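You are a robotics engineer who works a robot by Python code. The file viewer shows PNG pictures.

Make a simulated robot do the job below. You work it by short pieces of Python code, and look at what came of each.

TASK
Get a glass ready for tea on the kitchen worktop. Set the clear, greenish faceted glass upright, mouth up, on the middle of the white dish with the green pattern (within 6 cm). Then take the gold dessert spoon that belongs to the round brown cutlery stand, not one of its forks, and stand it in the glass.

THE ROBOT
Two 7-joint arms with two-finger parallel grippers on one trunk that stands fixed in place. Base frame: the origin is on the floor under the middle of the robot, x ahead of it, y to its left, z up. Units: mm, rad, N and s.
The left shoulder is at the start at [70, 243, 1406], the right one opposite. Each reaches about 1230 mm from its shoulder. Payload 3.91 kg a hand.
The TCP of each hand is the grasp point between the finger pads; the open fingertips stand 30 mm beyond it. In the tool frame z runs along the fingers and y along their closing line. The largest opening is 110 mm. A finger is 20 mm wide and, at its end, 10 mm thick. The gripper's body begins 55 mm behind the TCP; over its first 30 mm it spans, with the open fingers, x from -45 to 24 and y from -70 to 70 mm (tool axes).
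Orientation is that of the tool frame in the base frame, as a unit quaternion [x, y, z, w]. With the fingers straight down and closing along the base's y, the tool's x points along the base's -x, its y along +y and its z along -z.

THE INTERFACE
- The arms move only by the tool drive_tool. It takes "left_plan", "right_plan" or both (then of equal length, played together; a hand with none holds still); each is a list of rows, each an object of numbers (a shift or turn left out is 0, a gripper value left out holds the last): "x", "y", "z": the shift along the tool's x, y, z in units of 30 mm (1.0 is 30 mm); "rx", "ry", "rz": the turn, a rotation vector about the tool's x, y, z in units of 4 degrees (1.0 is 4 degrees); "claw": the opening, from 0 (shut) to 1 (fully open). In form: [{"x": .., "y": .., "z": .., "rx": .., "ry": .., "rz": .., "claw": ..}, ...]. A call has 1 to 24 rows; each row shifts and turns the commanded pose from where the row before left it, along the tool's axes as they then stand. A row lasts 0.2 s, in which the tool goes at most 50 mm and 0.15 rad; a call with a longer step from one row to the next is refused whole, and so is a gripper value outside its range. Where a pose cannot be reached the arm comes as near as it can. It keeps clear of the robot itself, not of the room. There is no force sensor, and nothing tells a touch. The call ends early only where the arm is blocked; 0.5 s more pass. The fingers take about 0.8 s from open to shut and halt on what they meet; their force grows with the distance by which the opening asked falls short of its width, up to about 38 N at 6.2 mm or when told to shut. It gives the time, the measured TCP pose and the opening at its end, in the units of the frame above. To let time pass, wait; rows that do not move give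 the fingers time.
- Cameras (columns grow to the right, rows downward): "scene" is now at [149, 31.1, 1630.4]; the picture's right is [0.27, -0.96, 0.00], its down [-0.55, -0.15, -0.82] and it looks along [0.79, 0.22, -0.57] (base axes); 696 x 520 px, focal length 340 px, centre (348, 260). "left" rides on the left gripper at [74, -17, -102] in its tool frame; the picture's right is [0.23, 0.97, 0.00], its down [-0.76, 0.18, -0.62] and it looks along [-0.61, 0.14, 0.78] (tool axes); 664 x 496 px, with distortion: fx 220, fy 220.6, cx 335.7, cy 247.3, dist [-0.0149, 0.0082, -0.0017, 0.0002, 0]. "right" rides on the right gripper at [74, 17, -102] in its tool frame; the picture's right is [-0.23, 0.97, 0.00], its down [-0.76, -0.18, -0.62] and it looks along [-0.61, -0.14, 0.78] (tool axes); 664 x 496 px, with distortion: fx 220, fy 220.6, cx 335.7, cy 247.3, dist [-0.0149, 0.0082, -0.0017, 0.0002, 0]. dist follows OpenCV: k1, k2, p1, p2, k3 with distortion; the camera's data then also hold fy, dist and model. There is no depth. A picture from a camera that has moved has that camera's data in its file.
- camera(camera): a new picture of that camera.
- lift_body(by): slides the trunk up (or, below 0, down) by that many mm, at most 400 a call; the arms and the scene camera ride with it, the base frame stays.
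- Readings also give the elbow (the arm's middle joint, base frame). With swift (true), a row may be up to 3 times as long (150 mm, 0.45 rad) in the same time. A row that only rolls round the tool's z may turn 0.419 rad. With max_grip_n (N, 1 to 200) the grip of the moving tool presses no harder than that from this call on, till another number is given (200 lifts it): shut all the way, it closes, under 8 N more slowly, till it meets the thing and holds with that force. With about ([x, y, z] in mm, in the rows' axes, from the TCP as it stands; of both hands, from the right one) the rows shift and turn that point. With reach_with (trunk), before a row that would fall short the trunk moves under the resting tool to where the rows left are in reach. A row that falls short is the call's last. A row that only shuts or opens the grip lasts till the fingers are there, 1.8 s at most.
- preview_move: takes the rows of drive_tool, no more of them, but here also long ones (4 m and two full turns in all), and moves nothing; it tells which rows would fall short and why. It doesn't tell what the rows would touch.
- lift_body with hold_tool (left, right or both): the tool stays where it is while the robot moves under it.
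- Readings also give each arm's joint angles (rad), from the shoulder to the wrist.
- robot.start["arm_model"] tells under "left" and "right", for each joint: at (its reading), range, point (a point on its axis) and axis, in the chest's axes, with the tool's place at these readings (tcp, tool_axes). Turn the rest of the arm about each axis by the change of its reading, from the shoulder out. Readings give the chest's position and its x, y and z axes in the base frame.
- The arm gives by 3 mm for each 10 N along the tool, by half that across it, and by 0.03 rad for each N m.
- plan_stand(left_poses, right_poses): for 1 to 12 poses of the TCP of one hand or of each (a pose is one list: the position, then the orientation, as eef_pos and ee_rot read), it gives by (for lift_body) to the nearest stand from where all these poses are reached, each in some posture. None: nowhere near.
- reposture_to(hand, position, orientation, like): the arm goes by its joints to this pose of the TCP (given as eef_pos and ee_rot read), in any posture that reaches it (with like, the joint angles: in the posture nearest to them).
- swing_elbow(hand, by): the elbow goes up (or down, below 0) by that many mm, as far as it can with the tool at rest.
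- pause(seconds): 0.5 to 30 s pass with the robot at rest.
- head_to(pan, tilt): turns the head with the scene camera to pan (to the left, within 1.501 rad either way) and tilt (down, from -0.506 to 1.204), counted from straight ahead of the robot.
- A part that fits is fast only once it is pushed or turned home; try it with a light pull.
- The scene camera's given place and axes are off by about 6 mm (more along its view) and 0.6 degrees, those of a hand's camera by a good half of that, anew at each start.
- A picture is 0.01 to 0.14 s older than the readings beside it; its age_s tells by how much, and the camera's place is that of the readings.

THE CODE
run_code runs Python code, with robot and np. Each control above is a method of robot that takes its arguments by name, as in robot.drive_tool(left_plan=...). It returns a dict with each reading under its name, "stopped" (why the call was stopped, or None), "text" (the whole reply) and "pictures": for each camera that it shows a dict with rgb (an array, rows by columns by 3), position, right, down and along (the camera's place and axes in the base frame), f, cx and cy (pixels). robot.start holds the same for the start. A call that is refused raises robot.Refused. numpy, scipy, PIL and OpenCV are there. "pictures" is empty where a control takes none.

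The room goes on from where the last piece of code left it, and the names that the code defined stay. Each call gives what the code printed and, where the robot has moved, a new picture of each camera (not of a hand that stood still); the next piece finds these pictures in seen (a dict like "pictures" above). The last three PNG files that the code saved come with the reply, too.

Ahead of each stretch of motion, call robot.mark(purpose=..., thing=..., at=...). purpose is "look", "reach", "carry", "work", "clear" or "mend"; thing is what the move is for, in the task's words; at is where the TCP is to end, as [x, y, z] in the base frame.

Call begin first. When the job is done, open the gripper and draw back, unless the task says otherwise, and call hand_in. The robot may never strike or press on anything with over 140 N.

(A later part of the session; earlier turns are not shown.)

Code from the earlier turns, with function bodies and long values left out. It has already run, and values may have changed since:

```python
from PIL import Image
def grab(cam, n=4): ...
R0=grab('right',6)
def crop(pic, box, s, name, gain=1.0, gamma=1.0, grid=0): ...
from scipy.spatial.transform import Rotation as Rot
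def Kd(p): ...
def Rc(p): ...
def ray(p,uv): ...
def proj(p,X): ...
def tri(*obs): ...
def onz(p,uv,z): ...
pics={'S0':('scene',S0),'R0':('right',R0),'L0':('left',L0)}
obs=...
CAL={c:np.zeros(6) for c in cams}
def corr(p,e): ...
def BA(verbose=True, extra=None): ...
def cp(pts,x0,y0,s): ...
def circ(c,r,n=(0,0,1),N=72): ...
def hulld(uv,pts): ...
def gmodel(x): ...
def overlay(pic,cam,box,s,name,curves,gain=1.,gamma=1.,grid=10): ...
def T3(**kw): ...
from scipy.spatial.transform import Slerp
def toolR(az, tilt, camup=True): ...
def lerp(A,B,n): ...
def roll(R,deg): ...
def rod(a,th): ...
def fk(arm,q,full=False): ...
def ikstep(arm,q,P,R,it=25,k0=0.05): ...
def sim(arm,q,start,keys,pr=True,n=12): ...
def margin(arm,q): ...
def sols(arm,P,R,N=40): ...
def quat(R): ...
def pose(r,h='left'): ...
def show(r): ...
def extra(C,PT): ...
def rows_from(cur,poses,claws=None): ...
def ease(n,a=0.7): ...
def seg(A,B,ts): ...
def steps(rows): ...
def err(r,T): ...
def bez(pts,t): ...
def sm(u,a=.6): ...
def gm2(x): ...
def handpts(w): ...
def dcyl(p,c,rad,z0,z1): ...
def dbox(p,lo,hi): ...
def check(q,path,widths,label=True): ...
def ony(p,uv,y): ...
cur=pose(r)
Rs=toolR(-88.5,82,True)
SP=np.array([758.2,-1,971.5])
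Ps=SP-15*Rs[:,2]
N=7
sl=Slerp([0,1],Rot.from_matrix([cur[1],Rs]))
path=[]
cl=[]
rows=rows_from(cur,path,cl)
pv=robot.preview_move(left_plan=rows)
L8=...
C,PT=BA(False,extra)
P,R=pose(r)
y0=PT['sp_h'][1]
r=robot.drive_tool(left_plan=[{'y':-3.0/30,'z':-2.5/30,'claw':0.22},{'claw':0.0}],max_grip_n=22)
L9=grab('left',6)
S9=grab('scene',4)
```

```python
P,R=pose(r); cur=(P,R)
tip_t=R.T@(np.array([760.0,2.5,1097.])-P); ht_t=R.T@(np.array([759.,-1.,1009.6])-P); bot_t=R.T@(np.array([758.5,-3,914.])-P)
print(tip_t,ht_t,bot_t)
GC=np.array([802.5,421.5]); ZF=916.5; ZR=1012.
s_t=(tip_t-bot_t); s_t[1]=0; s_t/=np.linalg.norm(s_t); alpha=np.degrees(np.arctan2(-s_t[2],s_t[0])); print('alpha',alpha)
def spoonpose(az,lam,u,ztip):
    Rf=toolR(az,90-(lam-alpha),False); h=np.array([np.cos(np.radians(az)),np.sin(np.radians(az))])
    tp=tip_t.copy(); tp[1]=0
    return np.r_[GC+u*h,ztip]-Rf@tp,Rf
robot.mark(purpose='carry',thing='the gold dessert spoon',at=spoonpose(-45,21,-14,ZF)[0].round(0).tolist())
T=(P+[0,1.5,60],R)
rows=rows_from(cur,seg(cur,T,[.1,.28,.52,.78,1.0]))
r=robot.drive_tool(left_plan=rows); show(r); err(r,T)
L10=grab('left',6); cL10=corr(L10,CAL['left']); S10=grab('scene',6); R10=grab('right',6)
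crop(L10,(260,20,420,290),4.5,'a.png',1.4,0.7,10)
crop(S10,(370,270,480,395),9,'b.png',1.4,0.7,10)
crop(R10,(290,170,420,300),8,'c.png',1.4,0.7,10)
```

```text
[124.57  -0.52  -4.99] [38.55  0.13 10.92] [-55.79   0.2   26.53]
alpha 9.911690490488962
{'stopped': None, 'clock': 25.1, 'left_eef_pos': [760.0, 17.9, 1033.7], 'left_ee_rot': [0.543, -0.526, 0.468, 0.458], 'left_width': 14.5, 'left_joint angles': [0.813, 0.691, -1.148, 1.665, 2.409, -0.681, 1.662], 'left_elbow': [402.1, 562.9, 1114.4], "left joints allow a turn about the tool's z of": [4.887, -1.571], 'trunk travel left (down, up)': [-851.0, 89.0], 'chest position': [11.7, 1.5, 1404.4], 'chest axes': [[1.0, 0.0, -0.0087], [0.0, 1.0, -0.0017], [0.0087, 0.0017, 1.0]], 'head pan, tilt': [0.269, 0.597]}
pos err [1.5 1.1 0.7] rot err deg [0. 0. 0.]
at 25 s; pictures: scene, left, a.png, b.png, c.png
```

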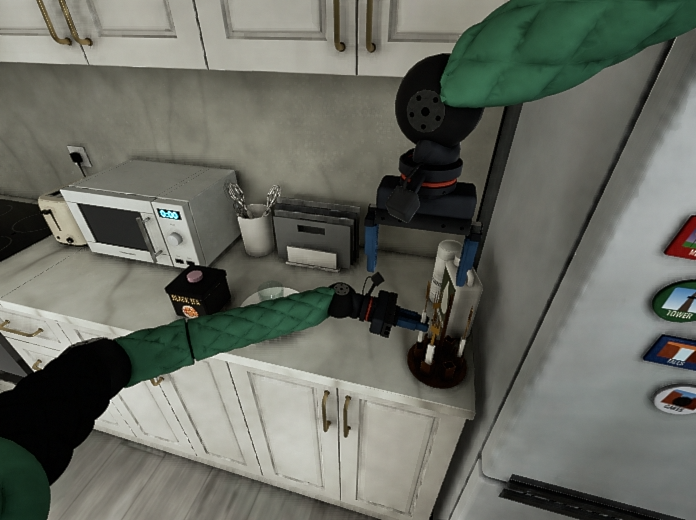

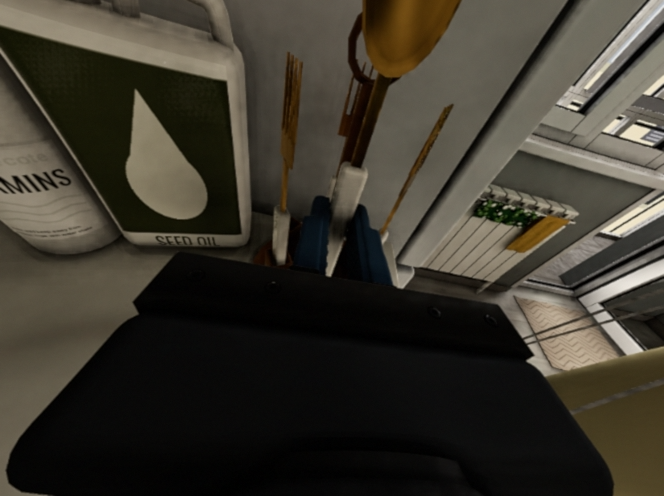

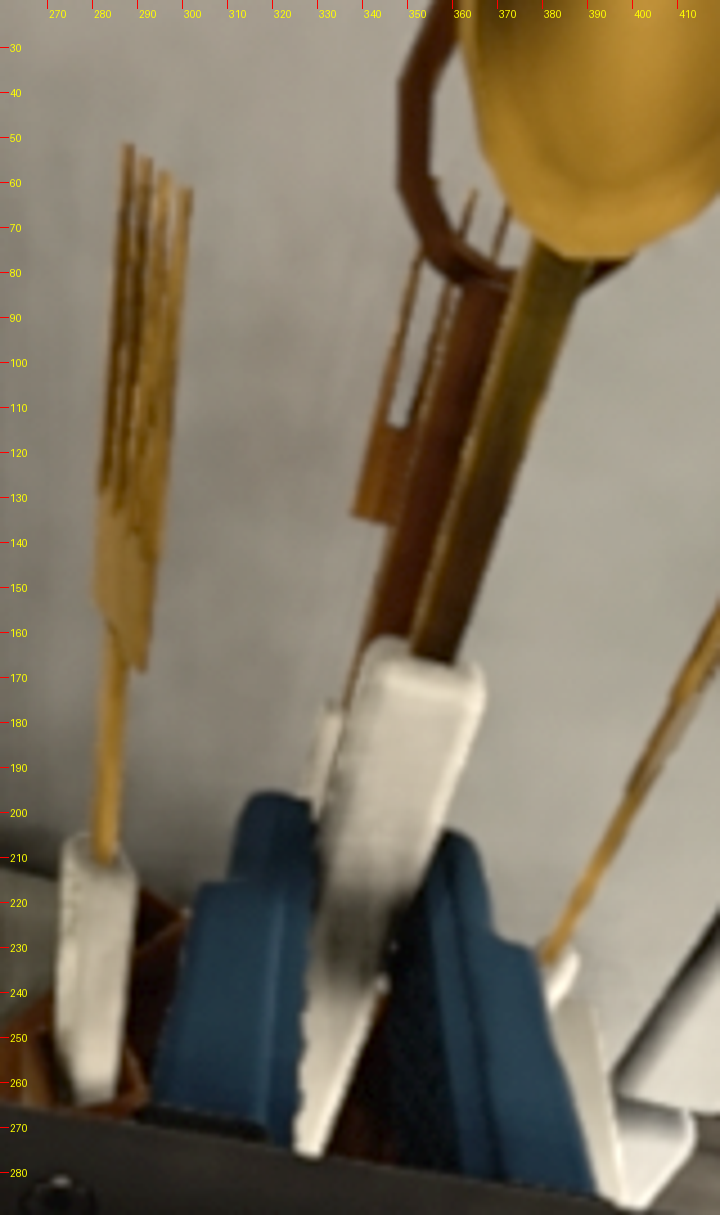

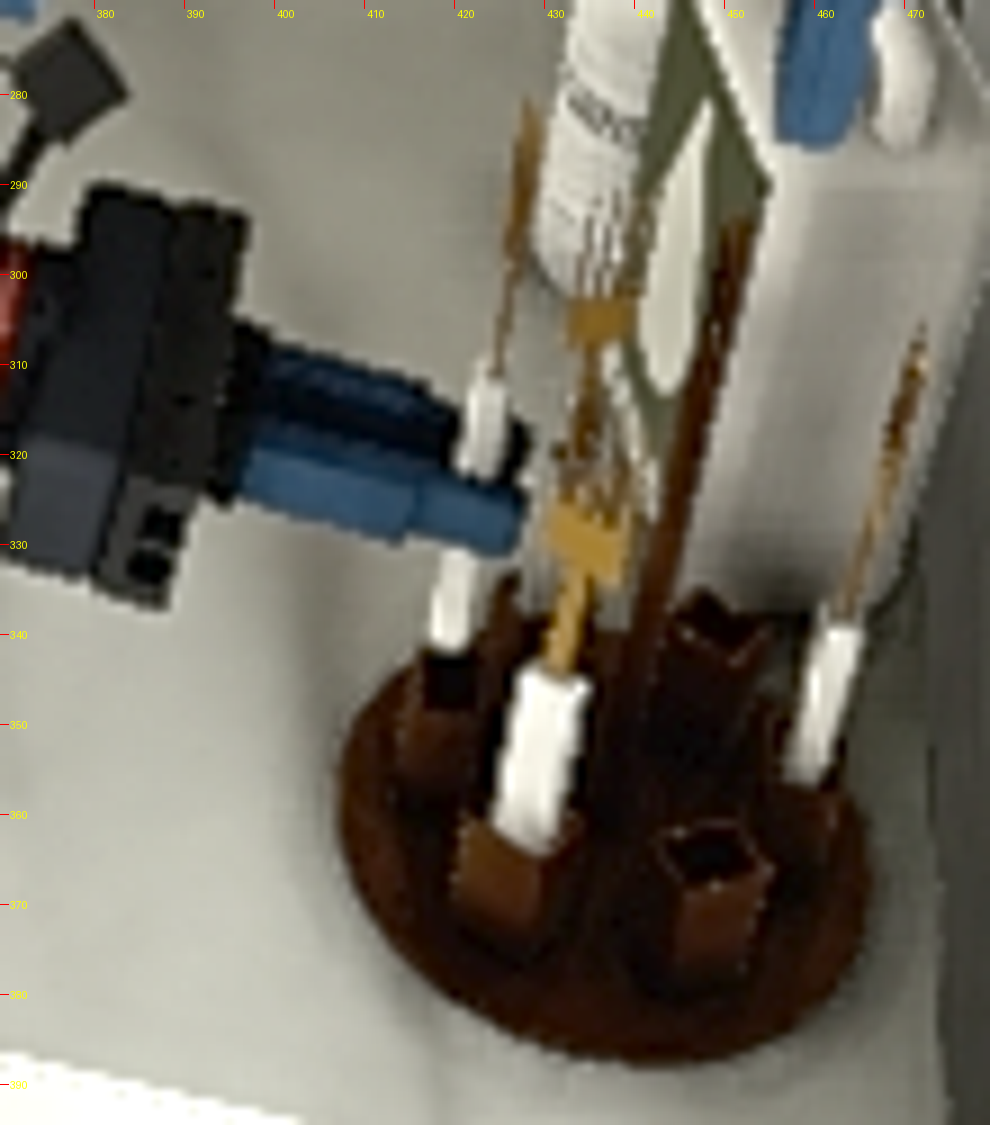

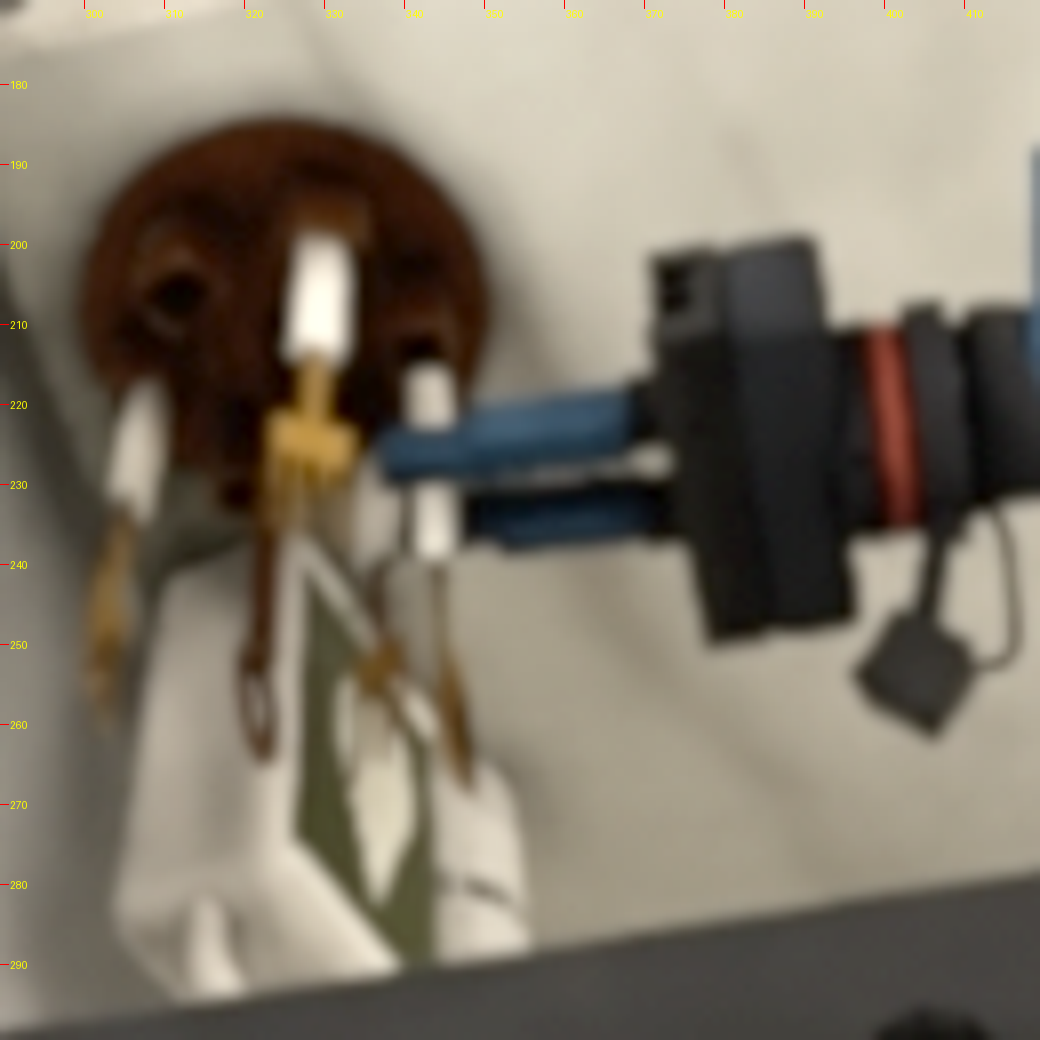

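```python
P,R=pose(r); cur=(P,R); AZ=-45; LAM=21
Ph,Rh=spoonpose(AZ,LAM,-8,ZR+16)
R0b=R; R1b=roll(Rh,-180); sl=Slerp([0,1],Rot.from_matrix([R0b,R1b]))
def Rt(u): return roll(sl(sm(u,.5)).as_matrix(),180*u)
us=np.linspace(0,1,401); Rs_=[Rt(u) for u in us]
arc=np.r_[0,np.cumsum([Rot.from_matrix(a.T@b).magnitude() for a,b in zip(Rs_[:-1],Rs_[1:])])]; print(arc[-1])
N=24; w=np.r_[0,.55,np.ones(21),.75]; w=np.cumsum(w)/w.sum(); uu=np.interp(w*arc[-1],arc,us)
ts=np.cumsum(np.r_[.7,1,np.ones(16)*1.05,1,.9,.75,.6,.42,.25]); ts/=ts[-1]
path=[(bez([P,P+[-3,110,45],Ph+[-45,-130,55],Ph+[-2,-8,22],Ph],t),Rt(u)) for t,u in zip(ts,uu)]
q=check(np.array(r['left_joint angles']),path,[14.5]*N)
for Pp,Rp in path:
    sp=np.array([Pp+Rp@(bot_t*(1-a)+tip_t*a) for a in np.linspace(0,1,15)])
    print(sp[-1].round(0),'glass %.0f'%(dcyl(sp,GC,36,908,1013)),end=' | ')
rows=rows_from(cur,path); print(steps(rows))
print(robot.preview_move(left_plan=rows)['text'])
fin=spoonpose(AZ,LAM,-14,ZF)
check(q,seg((Ph,Rh),fin,[.3,.6,.8,1]),[14.5]*4)
```

```text
3.1155681727490663
0 [ 760.   32. 1040.] glass 106 dish 108 tin 203 top 102 pole 39 forks 20 [ 0.75  0.68 -1.05  1.64  2.35 -0.75  1.7 ] 0.000
1 [ 760.   52. 1050.] glass 99 dish 108 tin 199 top 107 pole 60 forks 38 [ 0.7   0.69 -0.96  1.66  2.28 -0.79  1.68] 0.000
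2 [ 760.   75. 1061.] glass 93 dish 112 tin 194 top 110 pole 82 forks 59 [ 0.65  0.7  -0.87  1.68  2.23 -0.82  1.59] 0.000
3 [ 761.   98. 1074.] glass 88 dish 118 tin 188 top 115 pole 105 forks 81 [ 0.61  0.71 -0.79  1.7   2.18 -0.85  1.49] 0.000
4 [ 763.  121. 1086.] glass 85 dish 126 tin 181 top 122 pole 128 forks 104 [ 0.57  0.72 -0.71  1.72  2.14 -0.87  1.4 ] 0.000
5 [ 765.  145. 1099.] glass 86 dish 124 tin 174 top 129 pole 151 forks 127 [ 0.54  0.73 -0.64  1.74  2.11 -0.89  1.3 ] 0.000
6 [ 767.  169. 1111.] glass 91 dish 122 tin 166 top 138 pole 175 forks 151 [ 0.51  0.73 -0.57  1.75  2.08 -0.91  1.2 ] 0.000
7 [ 770.  192. 1123.] glass 92 dish 125 tin 159 top 148 pole 199 forks 175 [ 0.48  0.74 -0.5   1.76  2.05 -0.92  1.09] 0.000
8 [ 773.  216. 1133.] glass 80 dish 130 tin 153 top 159 pole 222 forks 199 [ 0.45  0.74 -0.44  1.77  2.02 -0.93  0.98] 0.000
9 [ 777.  239. 1142.] glass 76 dish 136 tin 147 top 170 pole 246 forks 222 [ 0.43  0.74 -0.38  1.78  1.99 -0.94  0.88] 0.000
10 [ 781.  261. 1150.] glass 79 dish 146 tin 143 top 181 pole 268 forks 244 [ 0.41  0.74 -0.33  1.78  1.96 -0.95  0.76] 0.000
11 [ 785.  282. 1157.] glass 84 dish 157 tin 139 top 192 pole 290 forks 266 [ 0.39  0.74 -0.28  1.78  1.93 -0.96  0.65] 0.000
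12 [ 789.  302. 1161.] glass 91 dish 165 tin 136 top 200 pole 310 forks 287 [ 0.38  0.74 -0.23  1.78  1.91 -0.96  0.53] 0.000
13 [ 794.  322. 1165.] glass 93 dish 166 tin 133 top 201 pole 329 forks 306 [ 0.36  0.73 -0.19  1.77  1.88 -0.97  0.42] 0.000
14 [ 798.  339. 1166.] glass 90 dish 167 tin 130 top 202 pole 347 forks 323 [ 0.35  0.73 -0.15  1.77  1.85 -0.97  0.29] 0.000
15 [ 802.  355. 1167.] glass 91 dish 168 tin 127 top 203 pole 362 forks 338 [ 0.34  0.72 -0.12  1.76  1.82 -0.97  0.17] 0.000
16 [ 806.  370. 1166.] glass 93 dish 170 tin 121 top 205 pole 376 forks 351 [ 0.33  0.71 -0.09  1.75  1.79 -0.96  0.05] 0.000
17 [ 810.  382. 1163.] glass 94 dish 171 tin 110 top 206 pole 388 forks 362 [ 0.32  0.71 -0.06  1.75  1.76 -0.95 -0.08] 0.000
18 [ 813.  392. 1160.] glass 97 dish 170 tin 103 top 204 pole 398 forks 371 [ 0.31  0.7  -0.04  1.75  1.73 -0.95 -0.21] 0.000
19 [ 815.  399. 1157.] glass 102 dish 158 tin 100 top 192 pole 405 forks 378 [ 0.3   0.69 -0.03  1.75  1.69 -0.93 -0.33] 0.000
20 [ 816.  403. 1154.] glass 95 dish 148 tin 100 top 182 pole 410 forks 382 [ 0.29  0.68 -0.02  1.75  1.66 -0.92 -0.46] 0.000
21 [ 817.  405. 1152.] glass 87 dish 140 tin 103 top 175 pole 414 forks 385 [ 0.28  0.68 -0.01  1.76  1.63 -0.91 -0.58] 0.000
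22 [ 817.  406. 1150.] glass 82 dish 135 tin 99 top 169 pole 416 forks 387 [ 0.27  0.67 -0.    1.76  1.61 -0.89 -0.7 ] 0.000
23 [ 817.  407. 1149.] glass 78 dish 132 tin 93 top 166 pole 416 forks 388 [ 0.27  0.67 -0.    1.77  1.59 -0.88 -0.79] 0.000
[ 761.   19. 1164.] glass 373 | [ 752.   39. 1173.] glass 353 | [ 735.   61. 1183.] glass 329 | [ 720.   82. 1190.] glass 305 | [ 706.  103. 1196.] glass 281 | [ 693.  124. 1199.] glass 258 | [ 683.  145. 1200.] glass 236 | [ 675.  164. 1199.] glass 217 | [ 670.  184. 1195.] glass 201 | [ 667.  202. 1188.] glass 188 | [ 667.  221. 1180.] glass 180 | [ 669.  239. 1169.] glass 175 | [ 674.  257. 1157.] glass 173 | [ 680.  275. 1143.] glass 168 | [ 689.  293. 1128.] glass 159 | [ 700.  310. 1112.] glass 143 | [ 711.  328. 1097.] glass 123 | [ 724.  345. 1081.] glass 100 | [ 737.  362. 1066.] glass 75 | [ 750.  377. 1053.] glass 52 | [ 762.  391. 1042.] glass 33 | [ 775.  404. 1034.] glass 21 | [ 787.  417. 1030.] glass 17 | [ 796.  427. 1028.] glass 15 | (np.float64(26.877732158796434), np.float64(0.1397052446204692))
every row is in reach
0 [ 816.  408. 1116.] glass 57 dish 99 tin 79 top 133 pole 417 forks 387 [ 0.24  0.64  0.    1.74  1.6  -0.88 -0.86] 0.000
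1 [ 815.  409. 1082.] glass 49 dish 66 tin 51 top 100 pole 418 forks 388 [ 0.22  0.62  0.01  1.71  1.62 -0.88 -0.93] 0.000
2 [ 814.  410. 1060.] glass 33 dish 43 tin 34 top 77 pole 418 forks 389 [ 0.2   0.6   0.01  1.69  1.63 -0.88 -0.98] 0.000
3 [ 813.  411. 1038.] glass 11 dish 21 tin 24 top 55 pole 419 forks 389 [ 0.19  0.58  0.02  1.66  1.64 -0.88 -1.02] 0.000
at 25 s; pictures: scene
```

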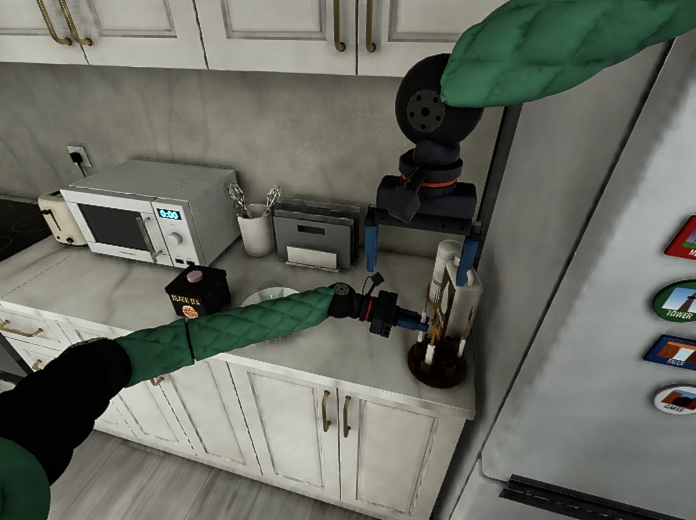

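```python
r=robot.drive_tool(left_plan=rows); show(r); err(r,path[-1])
L11=grab('left',6); S11=grab('scene',6); R11=grab('right',6)
for k,p,c in(('L11',L11,'left'),('S11',S11,'scene'),('R11',R11,'right')): C[k]=corr(p,CAL[c])
P,R=pose(r)
spm=np.array([P+R@a for a in (bot_t,ht_t,tip_t)]); gm=np.r_[circ([*GC,907.3],26.4),circ([*GC,ZR],35.7)][::2]; DD=[PT['d%d'%i] for i in range(12)]
overlay(S11,C['S11'],(225,205,320,345),8,'a.png',[gm,spm,DD],1.4,0.9)
overlay(R11,C['R11'],(460,150,664,310),6,'b.png',[gm,spm,DD],1.2,0.9)
print(spm)
```

```text
{'stopped': None, 'clock': 30.4, 'left_eef_pos': [817.4, 406.1, 1147.7], 'left_ee_rot': [0.294, 0.712, -0.242, 0.589], 'left_width': 14.5, 'left_joint angles': [0.318, 0.958, -0.295, 1.799, 1.859, -0.564, -0.848], 'left_elbow': [203.4, 677.8, 1116.3], "left joints allow a turn about the tool's z of": [2.094, -4.538], 'trunk travel left (down, up)': [-851.0, 89.0], 'chest position': [10.0, 5.3, 1406.0], 'chest axes': [[1.0, 0.0, -0.0076], [0.0, 1.0, -0.0034], [0.0076, 0.0034, 1.0]], 'head pan, tilt': [0.269, 0.597]}
pos err [ 0.15 -0.65 -1.58] rot err deg [-0.1  -0.24  0.21]
[[ 843.42  380.44 1197.5 ]
 [ 820.    403.8  1107.78]
 [ 797.07  425.84 1026.29]]
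at 30 s; pictures: scene, left, a.png, b.png
```

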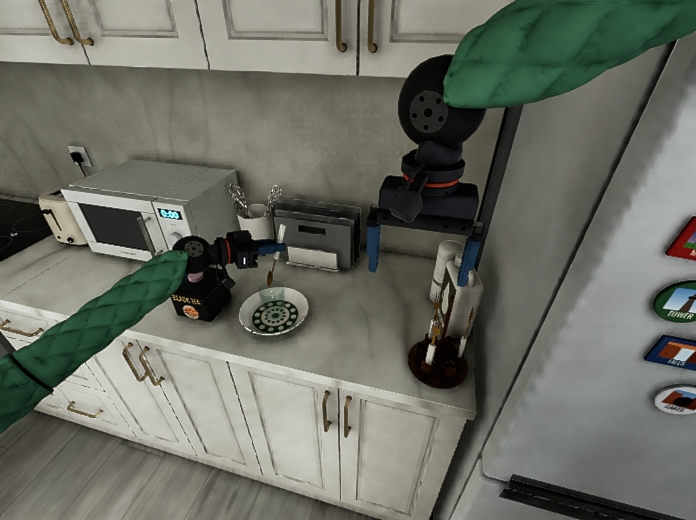

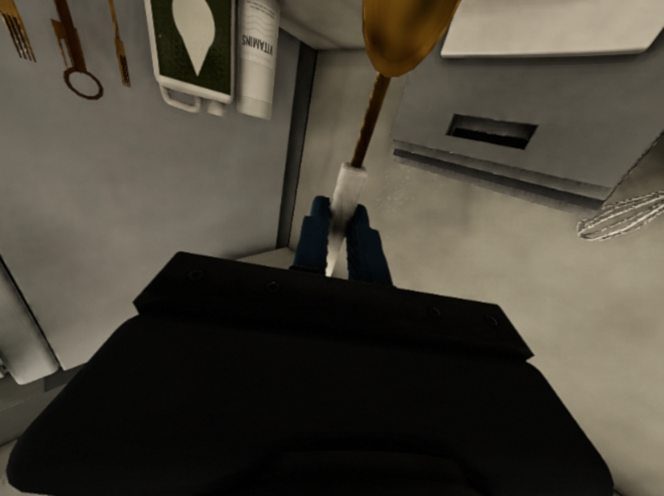

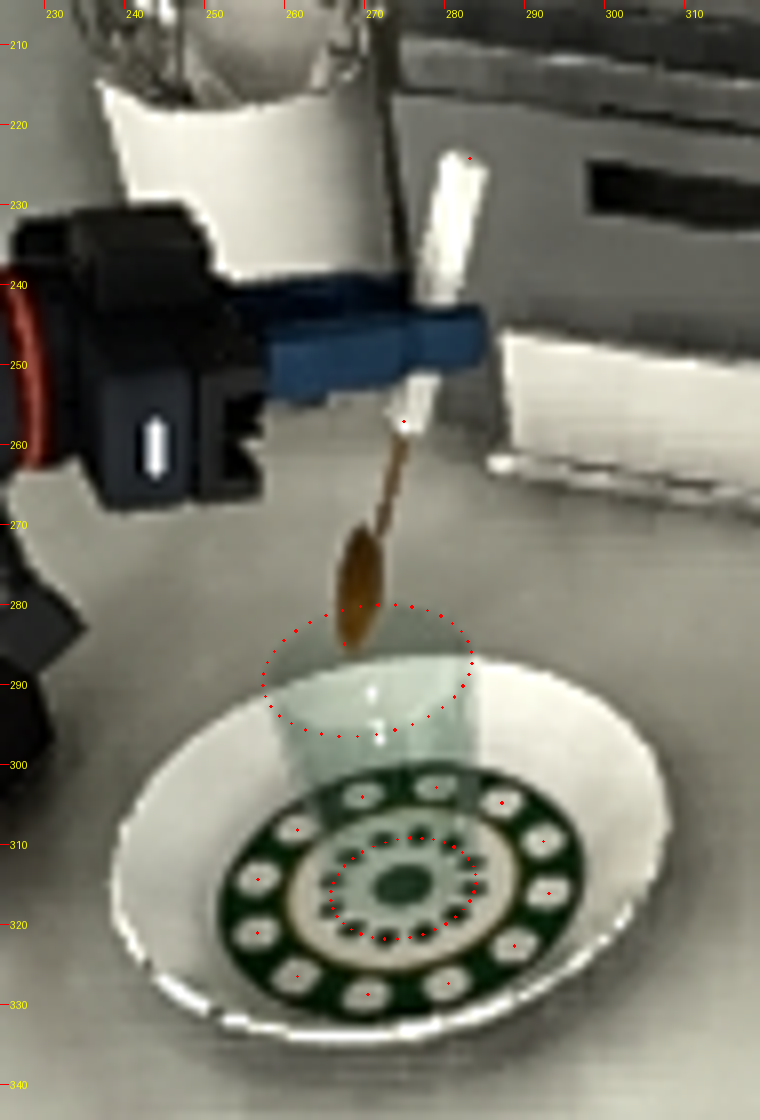

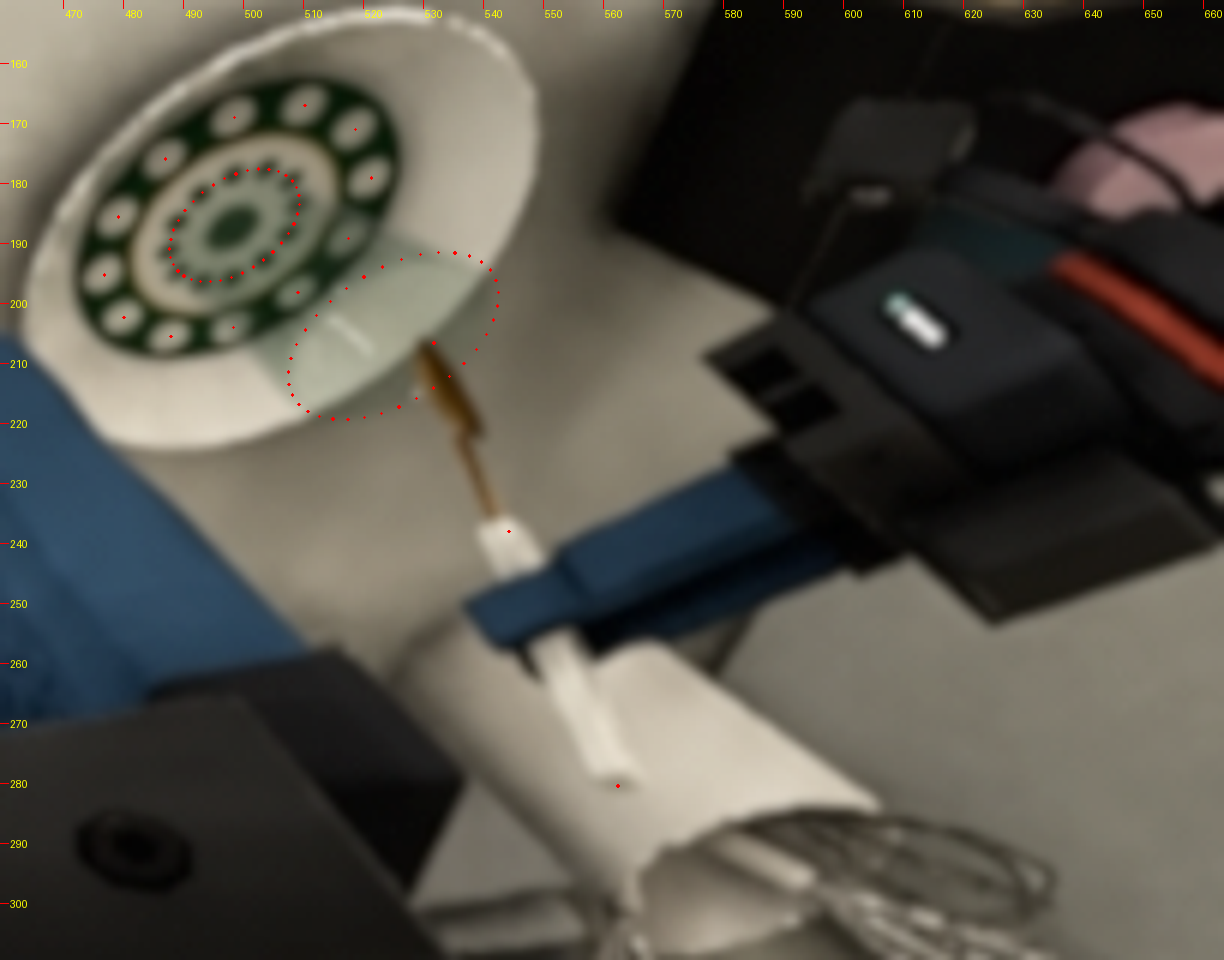

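```python
cur=pose(r); T=spoonpose(AZ,LAM+1,-14,925.5)
rows=rows_from(cur,seg(cur,T,ease(8,.7)))
r=robot.drive_tool(left_plan=rows); show(r); err(r,T)
L12=grab('left',6); S12=grab('scene',6); R12=grab('right',6)
for k,p,c in(('L12',L12,'left'),('S12',S12,'scene'),('R12',R12,'right')): C[k]=corr(p,CAL[c])
P,R=pose(r); spm=np.array([P+R@a for a in (bot_t,ht_t,tip_t)]); print(spm)
overlay(S12,C['S12'],(235,245,320,340),11,'a.png',[gm,spm,DD],1.4,0.9)
overlay(R12,C['R12'],(470,160,590,260),9,'b.png',[gm,spm,DD],1.2,0.9)
overlay(L12,C['L12'],(240,0,480,290),4,'c.png',[gm[36:],spm],1.4,0.8)
```

```text
{'stopped': None, 'clock': 32.4, 'left_eef_pos': [814.0, 408.6, 1048.0], 'left_ee_rot': [0.298, 0.72, -0.24, 0.579], 'left_width': 14.5, 'left_joint angles': [0.237, 0.873, -0.288, 1.705, 1.909, -0.581, -1.044], 'left_elbow': [189.9, 651.3, 1069.1], "left joints allow a turn about the tool's z of": [1.92, -4.712], 'trunk travel left (down, up)': [-851.0, 89.0], 'chest position': [10.3, 5.2, 1406.2], 'chest axes': [[1.0, 0.0, -0.0076], [0.0, 1.0, -0.0033], [0.0076, 0.0033, 1.0]], 'head pan, tilt': [0.269, 0.597]}
pos err [-0.5  -0.9   1.74] rot err deg [0.18 0.23 0.01]
[[ 840.94  381.99 1096.81]
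 [ 815.78  406.98 1008.  ]
 [ 791.26  430.51  927.4 ]]
at 32 s; pictures: scene, left, a.png, b.png, c.png
```

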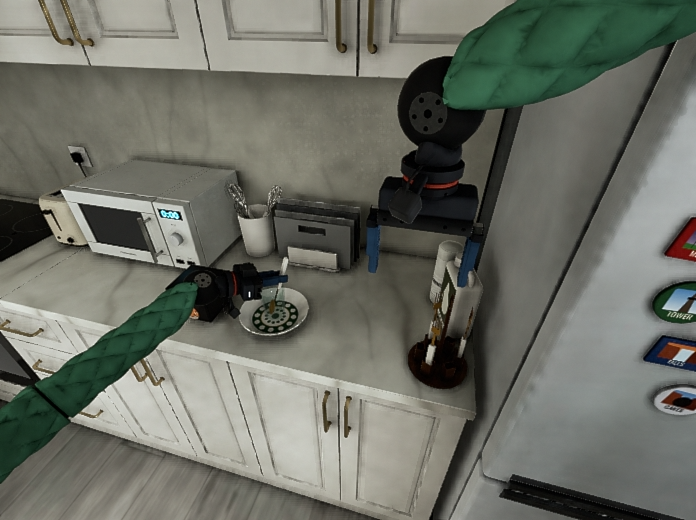

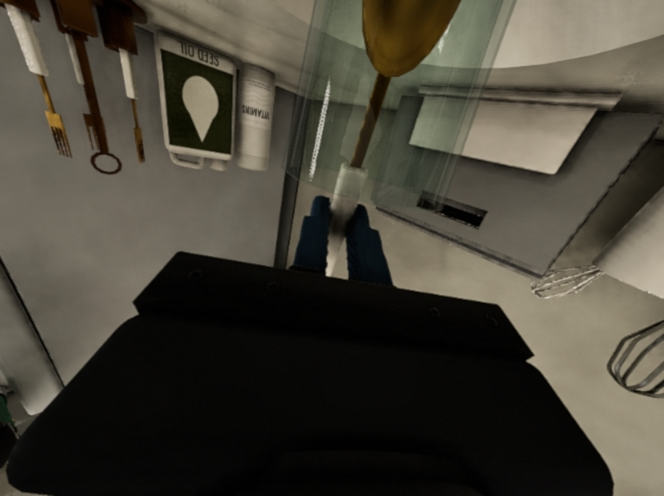

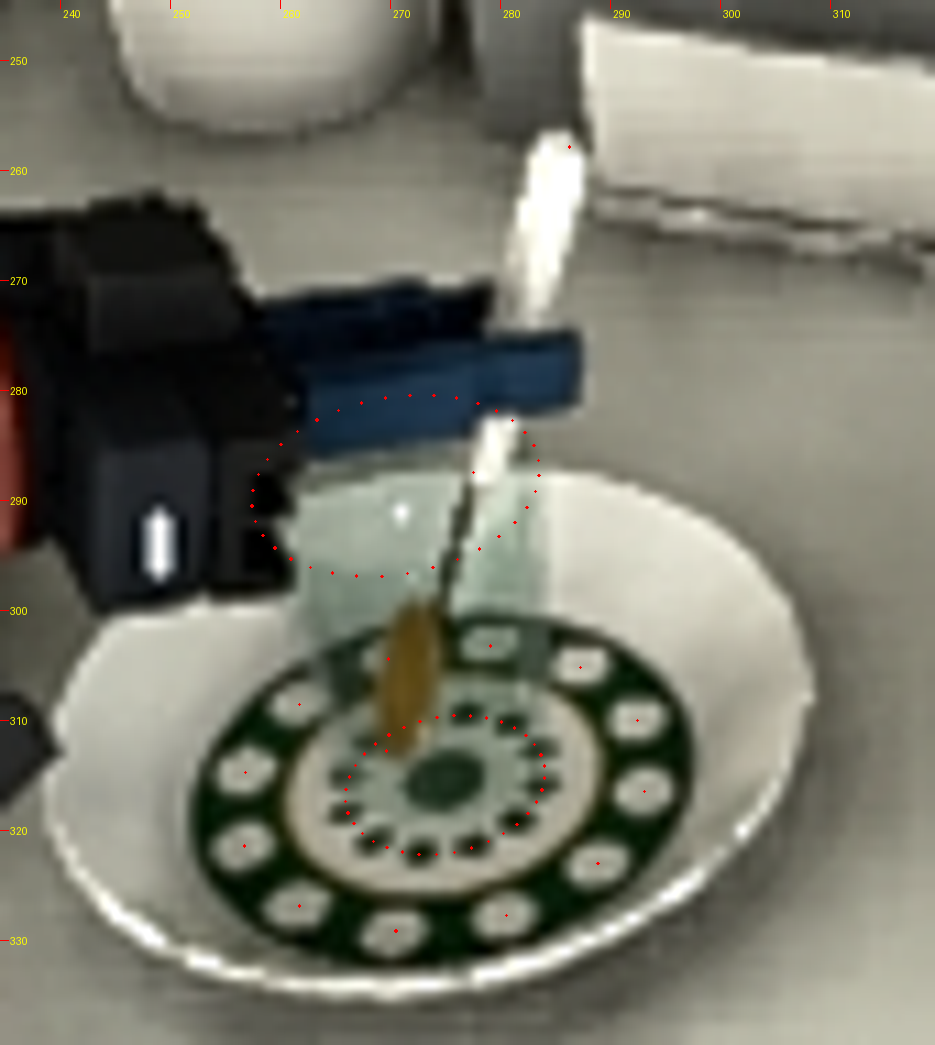

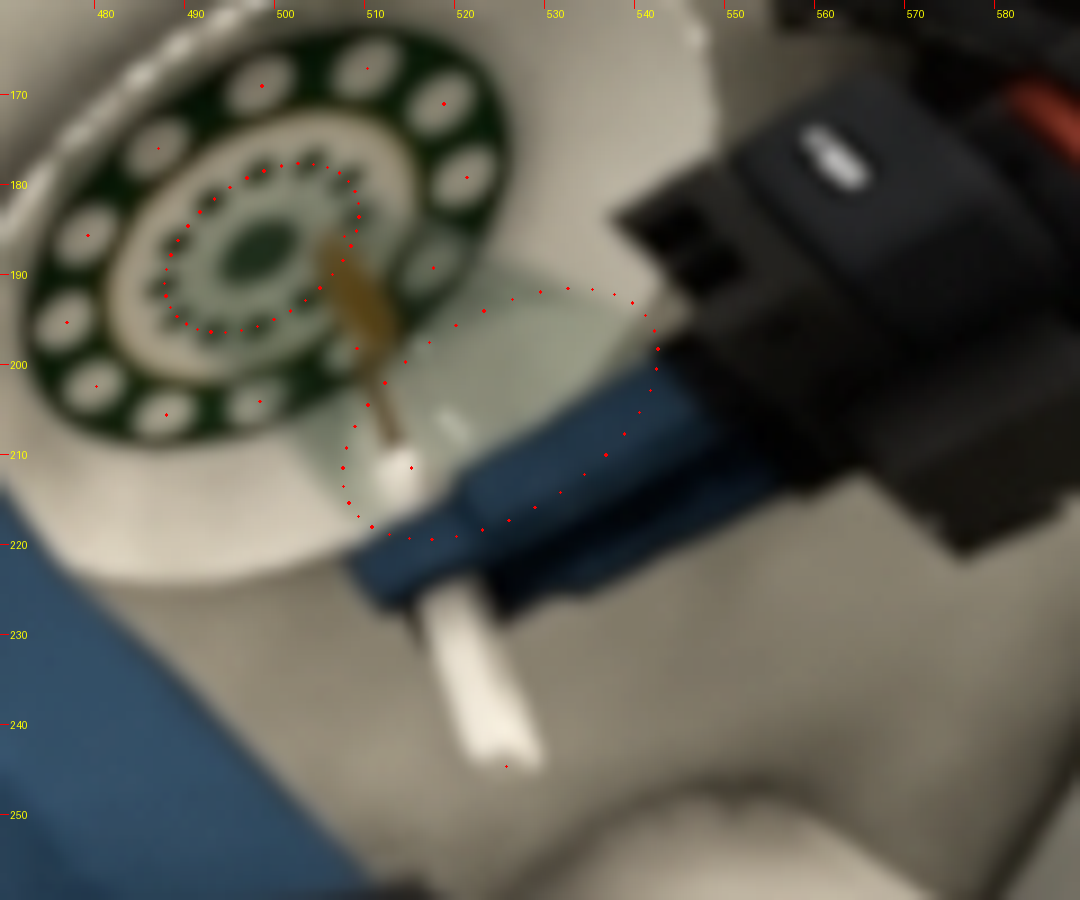

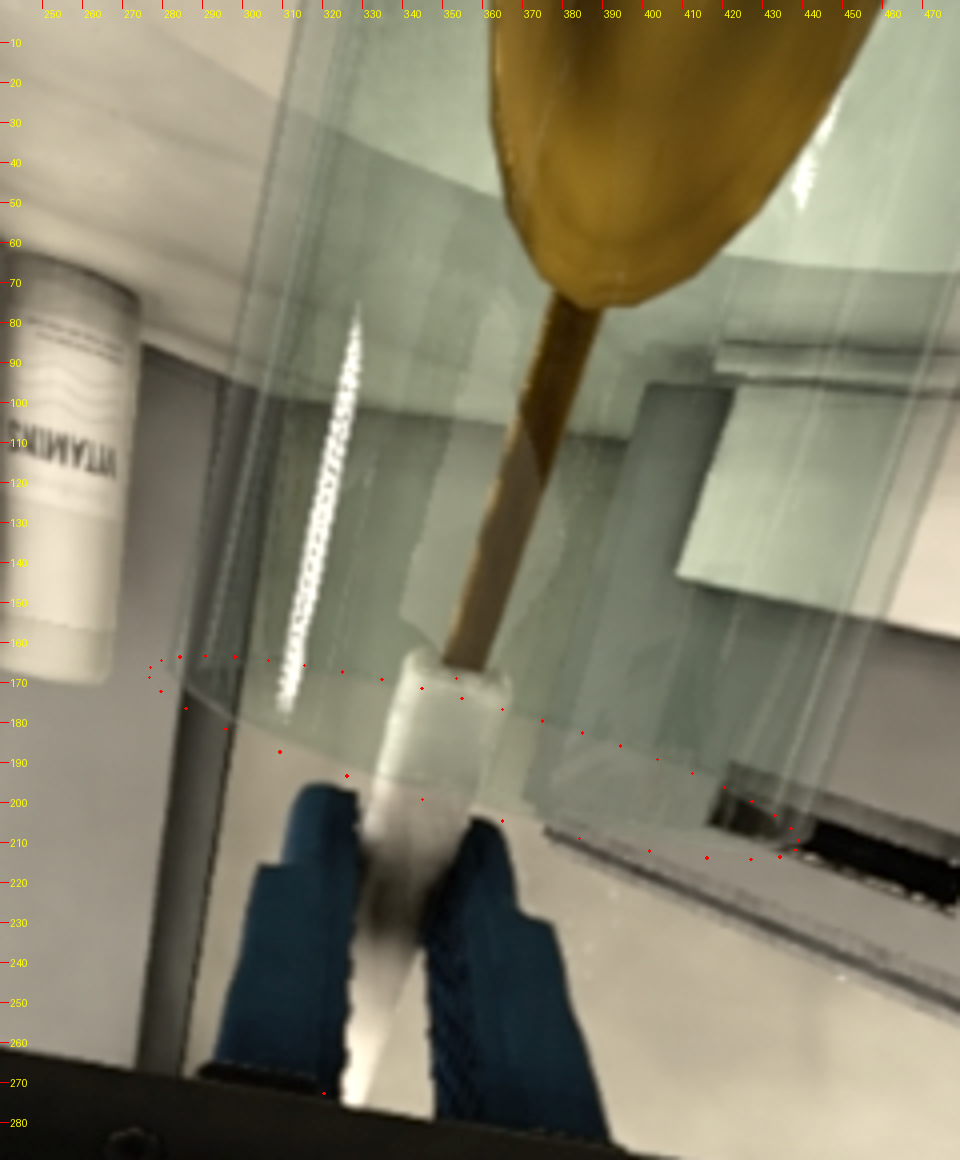

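```python
h=np.array([np.cos(np.radians(AZ)),np.sin(np.radians(AZ))]); nrm=np.array([-h[1],h[0]])
for n,a,b in(('tip',(398,757),(328,236)),('ht',(478,487),(397,452)),('butt',(560,142),(505,757))):
    X,e=T3(S12=tuple(cp([a],235,245,11)[0]),R12=tuple(cp([b],470,160,9)[0])); print(n,X,e,'u',(X[:2]-GC)@h,'v',(X[:2]-GC)@nrm)
print(T3(S12=tuple(cp([(445,780)],235,245,11)[0]),R12=tuple(cp([(259,254)],470,160,9)[0])))
```

```text
tip [791.12 427.23 925.94] [array([0. , 0.1]), array([0.1, 0. ])] u -12.099967107183392 v -3.9928868914805244
ht [ 810.66  403.08 1007.53] [array([0.1, 0.2]), array([0.3, 0.1])] u 18.795365749260043 v -7.253595388605213
butt [ 840.24  383.4  1096.44] [array([0.3, 0.6]), array([0.9, 0.6])] u 53.62481826707057 v -0.25556937610233244
(array([804.54, 422.48, 906.06]), [array([0.1, 0.1]), array([0.2, 0. ])])
at 32 s; pictures: none, as the robot has not moved
```

```python
cur=pose(r); T=(cur[0]+np.r_[-1.0*h+1.0*nrm,-9.0],cur[1])
rows=rows_from(cur,seg(cur,T,[.45,.8,1.0]))
r=robot.drive_tool(left_plan=rows); err(r,T); print(r['left_width'])
La=grab('left',3); crop(La,(240,0,480,290),3.5,'a.png',1.4,0.8,10)
robot.mark(purpose='clear',thing='the gold dessert spoon',at=T[0].round(0).tolist())
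r=robot.drive_tool(left_plan=[{'claw':0.19},{'claw':0.40}]); show(r)
L13=grab('left',4); S13=grab('scene',6); C['S13']=corr(S13,CAL['scene'])
crop(L13,(240,0,480,290),3.5,'b.png',1.4,0.8,10)
overlay(S13,C['S13'],(235,245,320,340),11,'c.png',[gm,DD],1.4,0.9)
```

```text
pos err [ 0.4  -0.21  0.2 ] rot err deg [0. 0. 0.]
14.5
{'stopped': None, 'clock': 34.4, 'left_eef_pos': [814.0, 410.1, 1039.1], 'left_ee_rot': [0.297, 0.72, -0.241, 0.579], 'left_width': 44.3, 'left_joint angles': [0.229, 0.862, -0.279, 1.693, 1.916, -0.59, -1.063], 'left_elbow': [191.2, 647.6, 1064.9], "left joints allow a turn about the tool's z of": [1.92, -4.712], 'trunk travel left (down, up)': [-851.0, 89.0], 'chest position': [10.1, 5.1, 1406.2], 'chest axes': [[1.0, 0.0, -0.0074], [0.0, 1.0, -0.0032], [0.0074, 0.0032, 1.0]], 'head pan, tilt': [0.269, 0.597]}
at 34 s; pictures: scene, left, a.png, b.png, c.png
```

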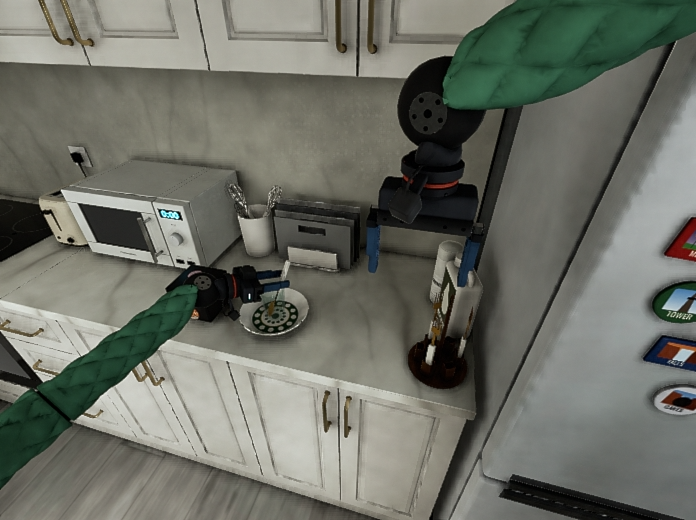

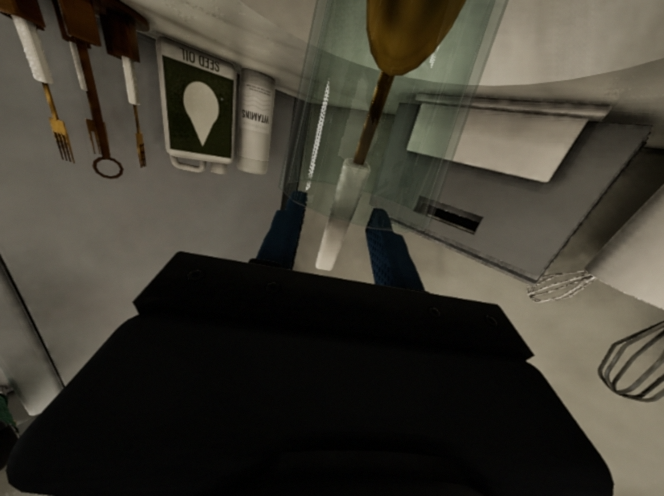

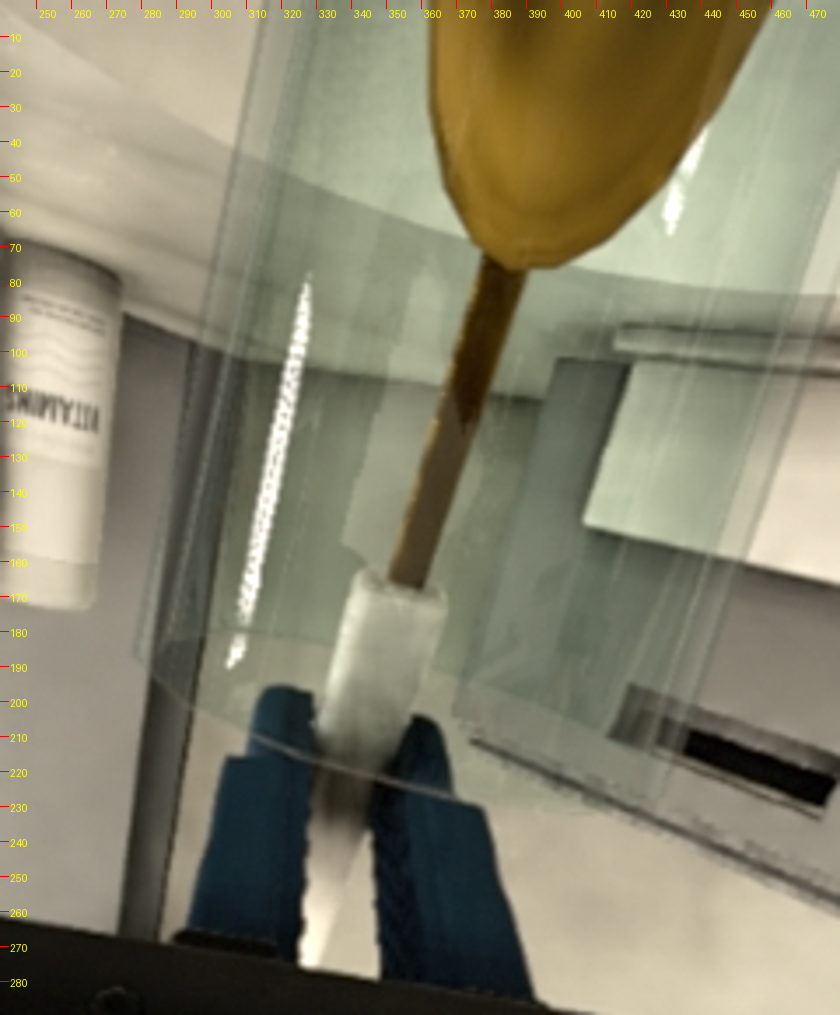

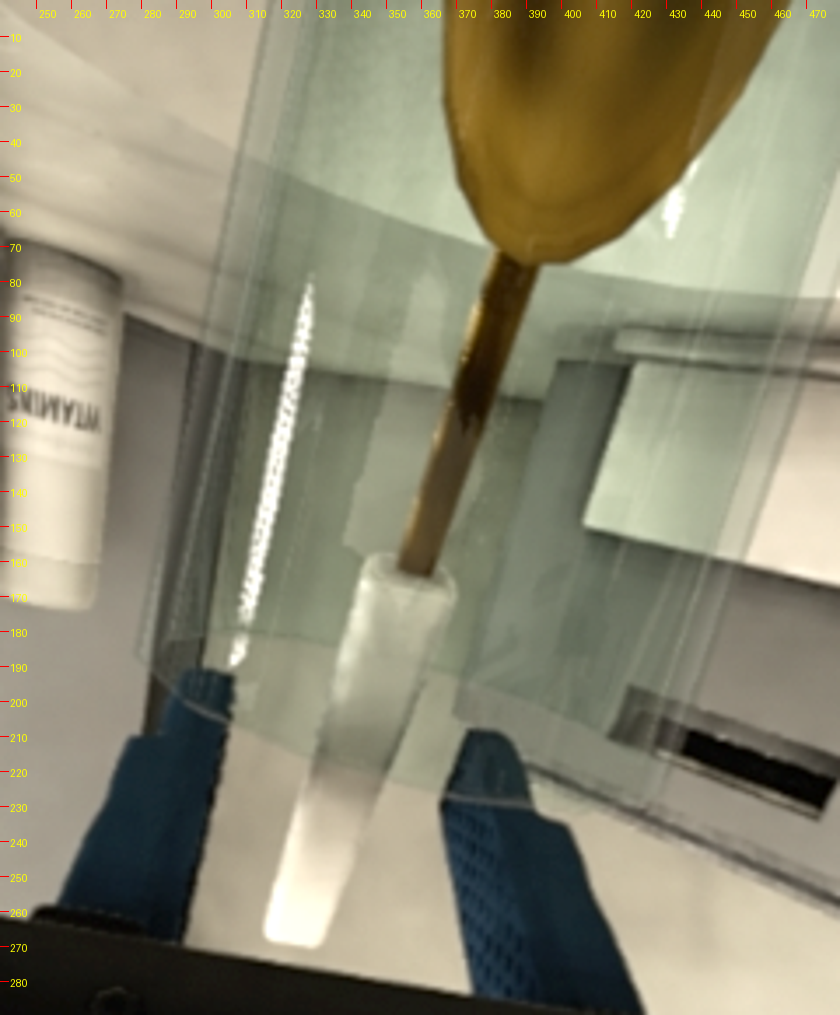

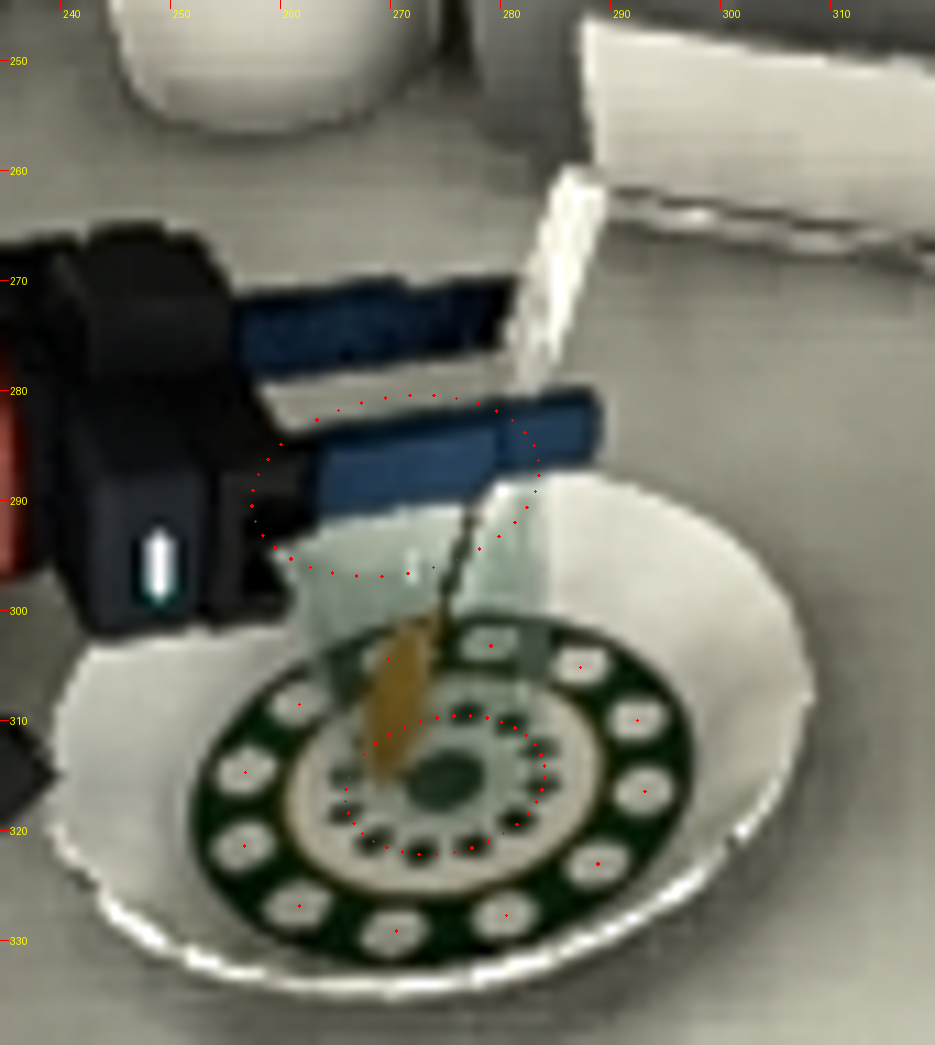

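```python
cur=pose(r); P,R=cur
E=P+np.array([-165,70,135.])
path=[(bez([P,P-R[:,2]*70+[0,0,20],E],t),R) for t in ease(9,.7)]
cl=[.45,.55,.7,.85,1,1,1,1,1]
check(np.array(r['left_joint angles']),path,np.array(cl)*110)
rows=rows_from(cur,path,cl); print(steps(rows))
pv=robot.preview_move(left_plan=rows); print(pv['text'])
if 'every row is in reach' in pv['text']:
    robot.mark(purpose='clear',thing='the gold dessert spoon',at=E.round(0).tolist())
    r=robot.drive_tool(left_plan=rows); show(r)
    S14=grab('scene',6); R14=grab('right',6); C['S14']=corr(S14,CAL['scene']); C['R14']=corr(R14,CAL['right'])
    overlay(S14,C['S14'],(225,245,320,340),10,'a.png',[gm,DD],1.4,0.9)
    overlay(R14,C['R14'],(455,140,590,260),8,'b.png',[gm,DD],1.2,0.9)
    Image.fromarray(np.concatenate([R0['rgb'][100:340,260:664],R14['rgb'][100:340,260:664]],0)).resize((1010,1200),Image.BICUBIC).save('c.png')
```

```text
0 [ 808.  416. 1043.] glass 16 dish 30 tin 23 top 63 pole 409 forks 381 [ 0.22  0.85 -0.26  1.68  1.92 -0.62 -1.07] 0.000
1 [ 797.  424. 1051.] glass 22 dish 42 tin 20 top 71 pole 413 forks 386 [ 0.19  0.86 -0.22  1.7   1.91 -0.63 -1.06] 0.000
2 [ 781.  435. 1064.] glass 35 dish 63 tin 27 top 84 pole 417 forks 392 [ 0.15  0.88 -0.17  1.74  1.92 -0.64 -1.04] 0.000
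3 [ 761.  446. 1081.] glass 51 dish 90 tin 40 top 101 pole 422 forks 397 [ 0.09  0.91 -0.11  1.78  1.93 -0.65 -1.02] 0.000
4 [ 736.  457. 1101.] glass 74 dish 123 tin 63 top 122 pole 429 forks 401 [ 0.02  0.94 -0.04  1.84  1.94 -0.65 -1.  ] 0.000
5 [ 709.  466. 1123.] glass 101 dish 158 tin 85 top 148 pole 442 forks 411 [-0.06  0.97  0.05  1.9   1.95 -0.66 -0.97] 0.000
6 [ 684.  473. 1145.] glass 129 dish 191 tin 110 top 176 pole 454 forks 422 [-0.14  0.98  0.14  1.96  1.95 -0.67 -0.94] 0.000
7 [ 662.  478. 1163.] glass 154 dish 211 tin 134 top 200 pole 464 forks 432 [-0.21  0.99  0.23  2.01  1.95 -0.69 -0.91] 0.000
8 [ 649.  480. 1174.] glass 169 dish 223 tin 145 top 216 pole 471 forks 438 [-0.24  0.98  0.28  2.04  1.94 -0.71 -0.88] 0.000
(np.float64(35.75148761939844), np.float64(0.0))
every row is in reach
{'stopped': None, 'clock': 36.6, 'left_eef_pos': [649.8, 481.1, 1172.2], 'left_ee_rot': [0.297, 0.719, -0.24, 0.58], 'left_width': 110.0, 'left_joint angles': [-0.335, 1.112, 0.272, 2.054, 2.096, -0.567, -0.981], 'left_elbow': [27.8, 728.7, 1175.0], "left joints allow a turn about the tool's z of": [2.094, -4.538], 'trunk travel left (down, up)': [-851.0, 89.0], 'chest position': [8.5, 5.5, 1406.2], 'chest axes': [[1.0, -0.0003, -0.0057], [0.0003, 1.0, -0.0038], [0.0057, 0.0038, 1.0]], 'head pan, tilt': [0.269, 0.597]}
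at 37 s; pictures: scene, left, a.png, b.png, c.png
```

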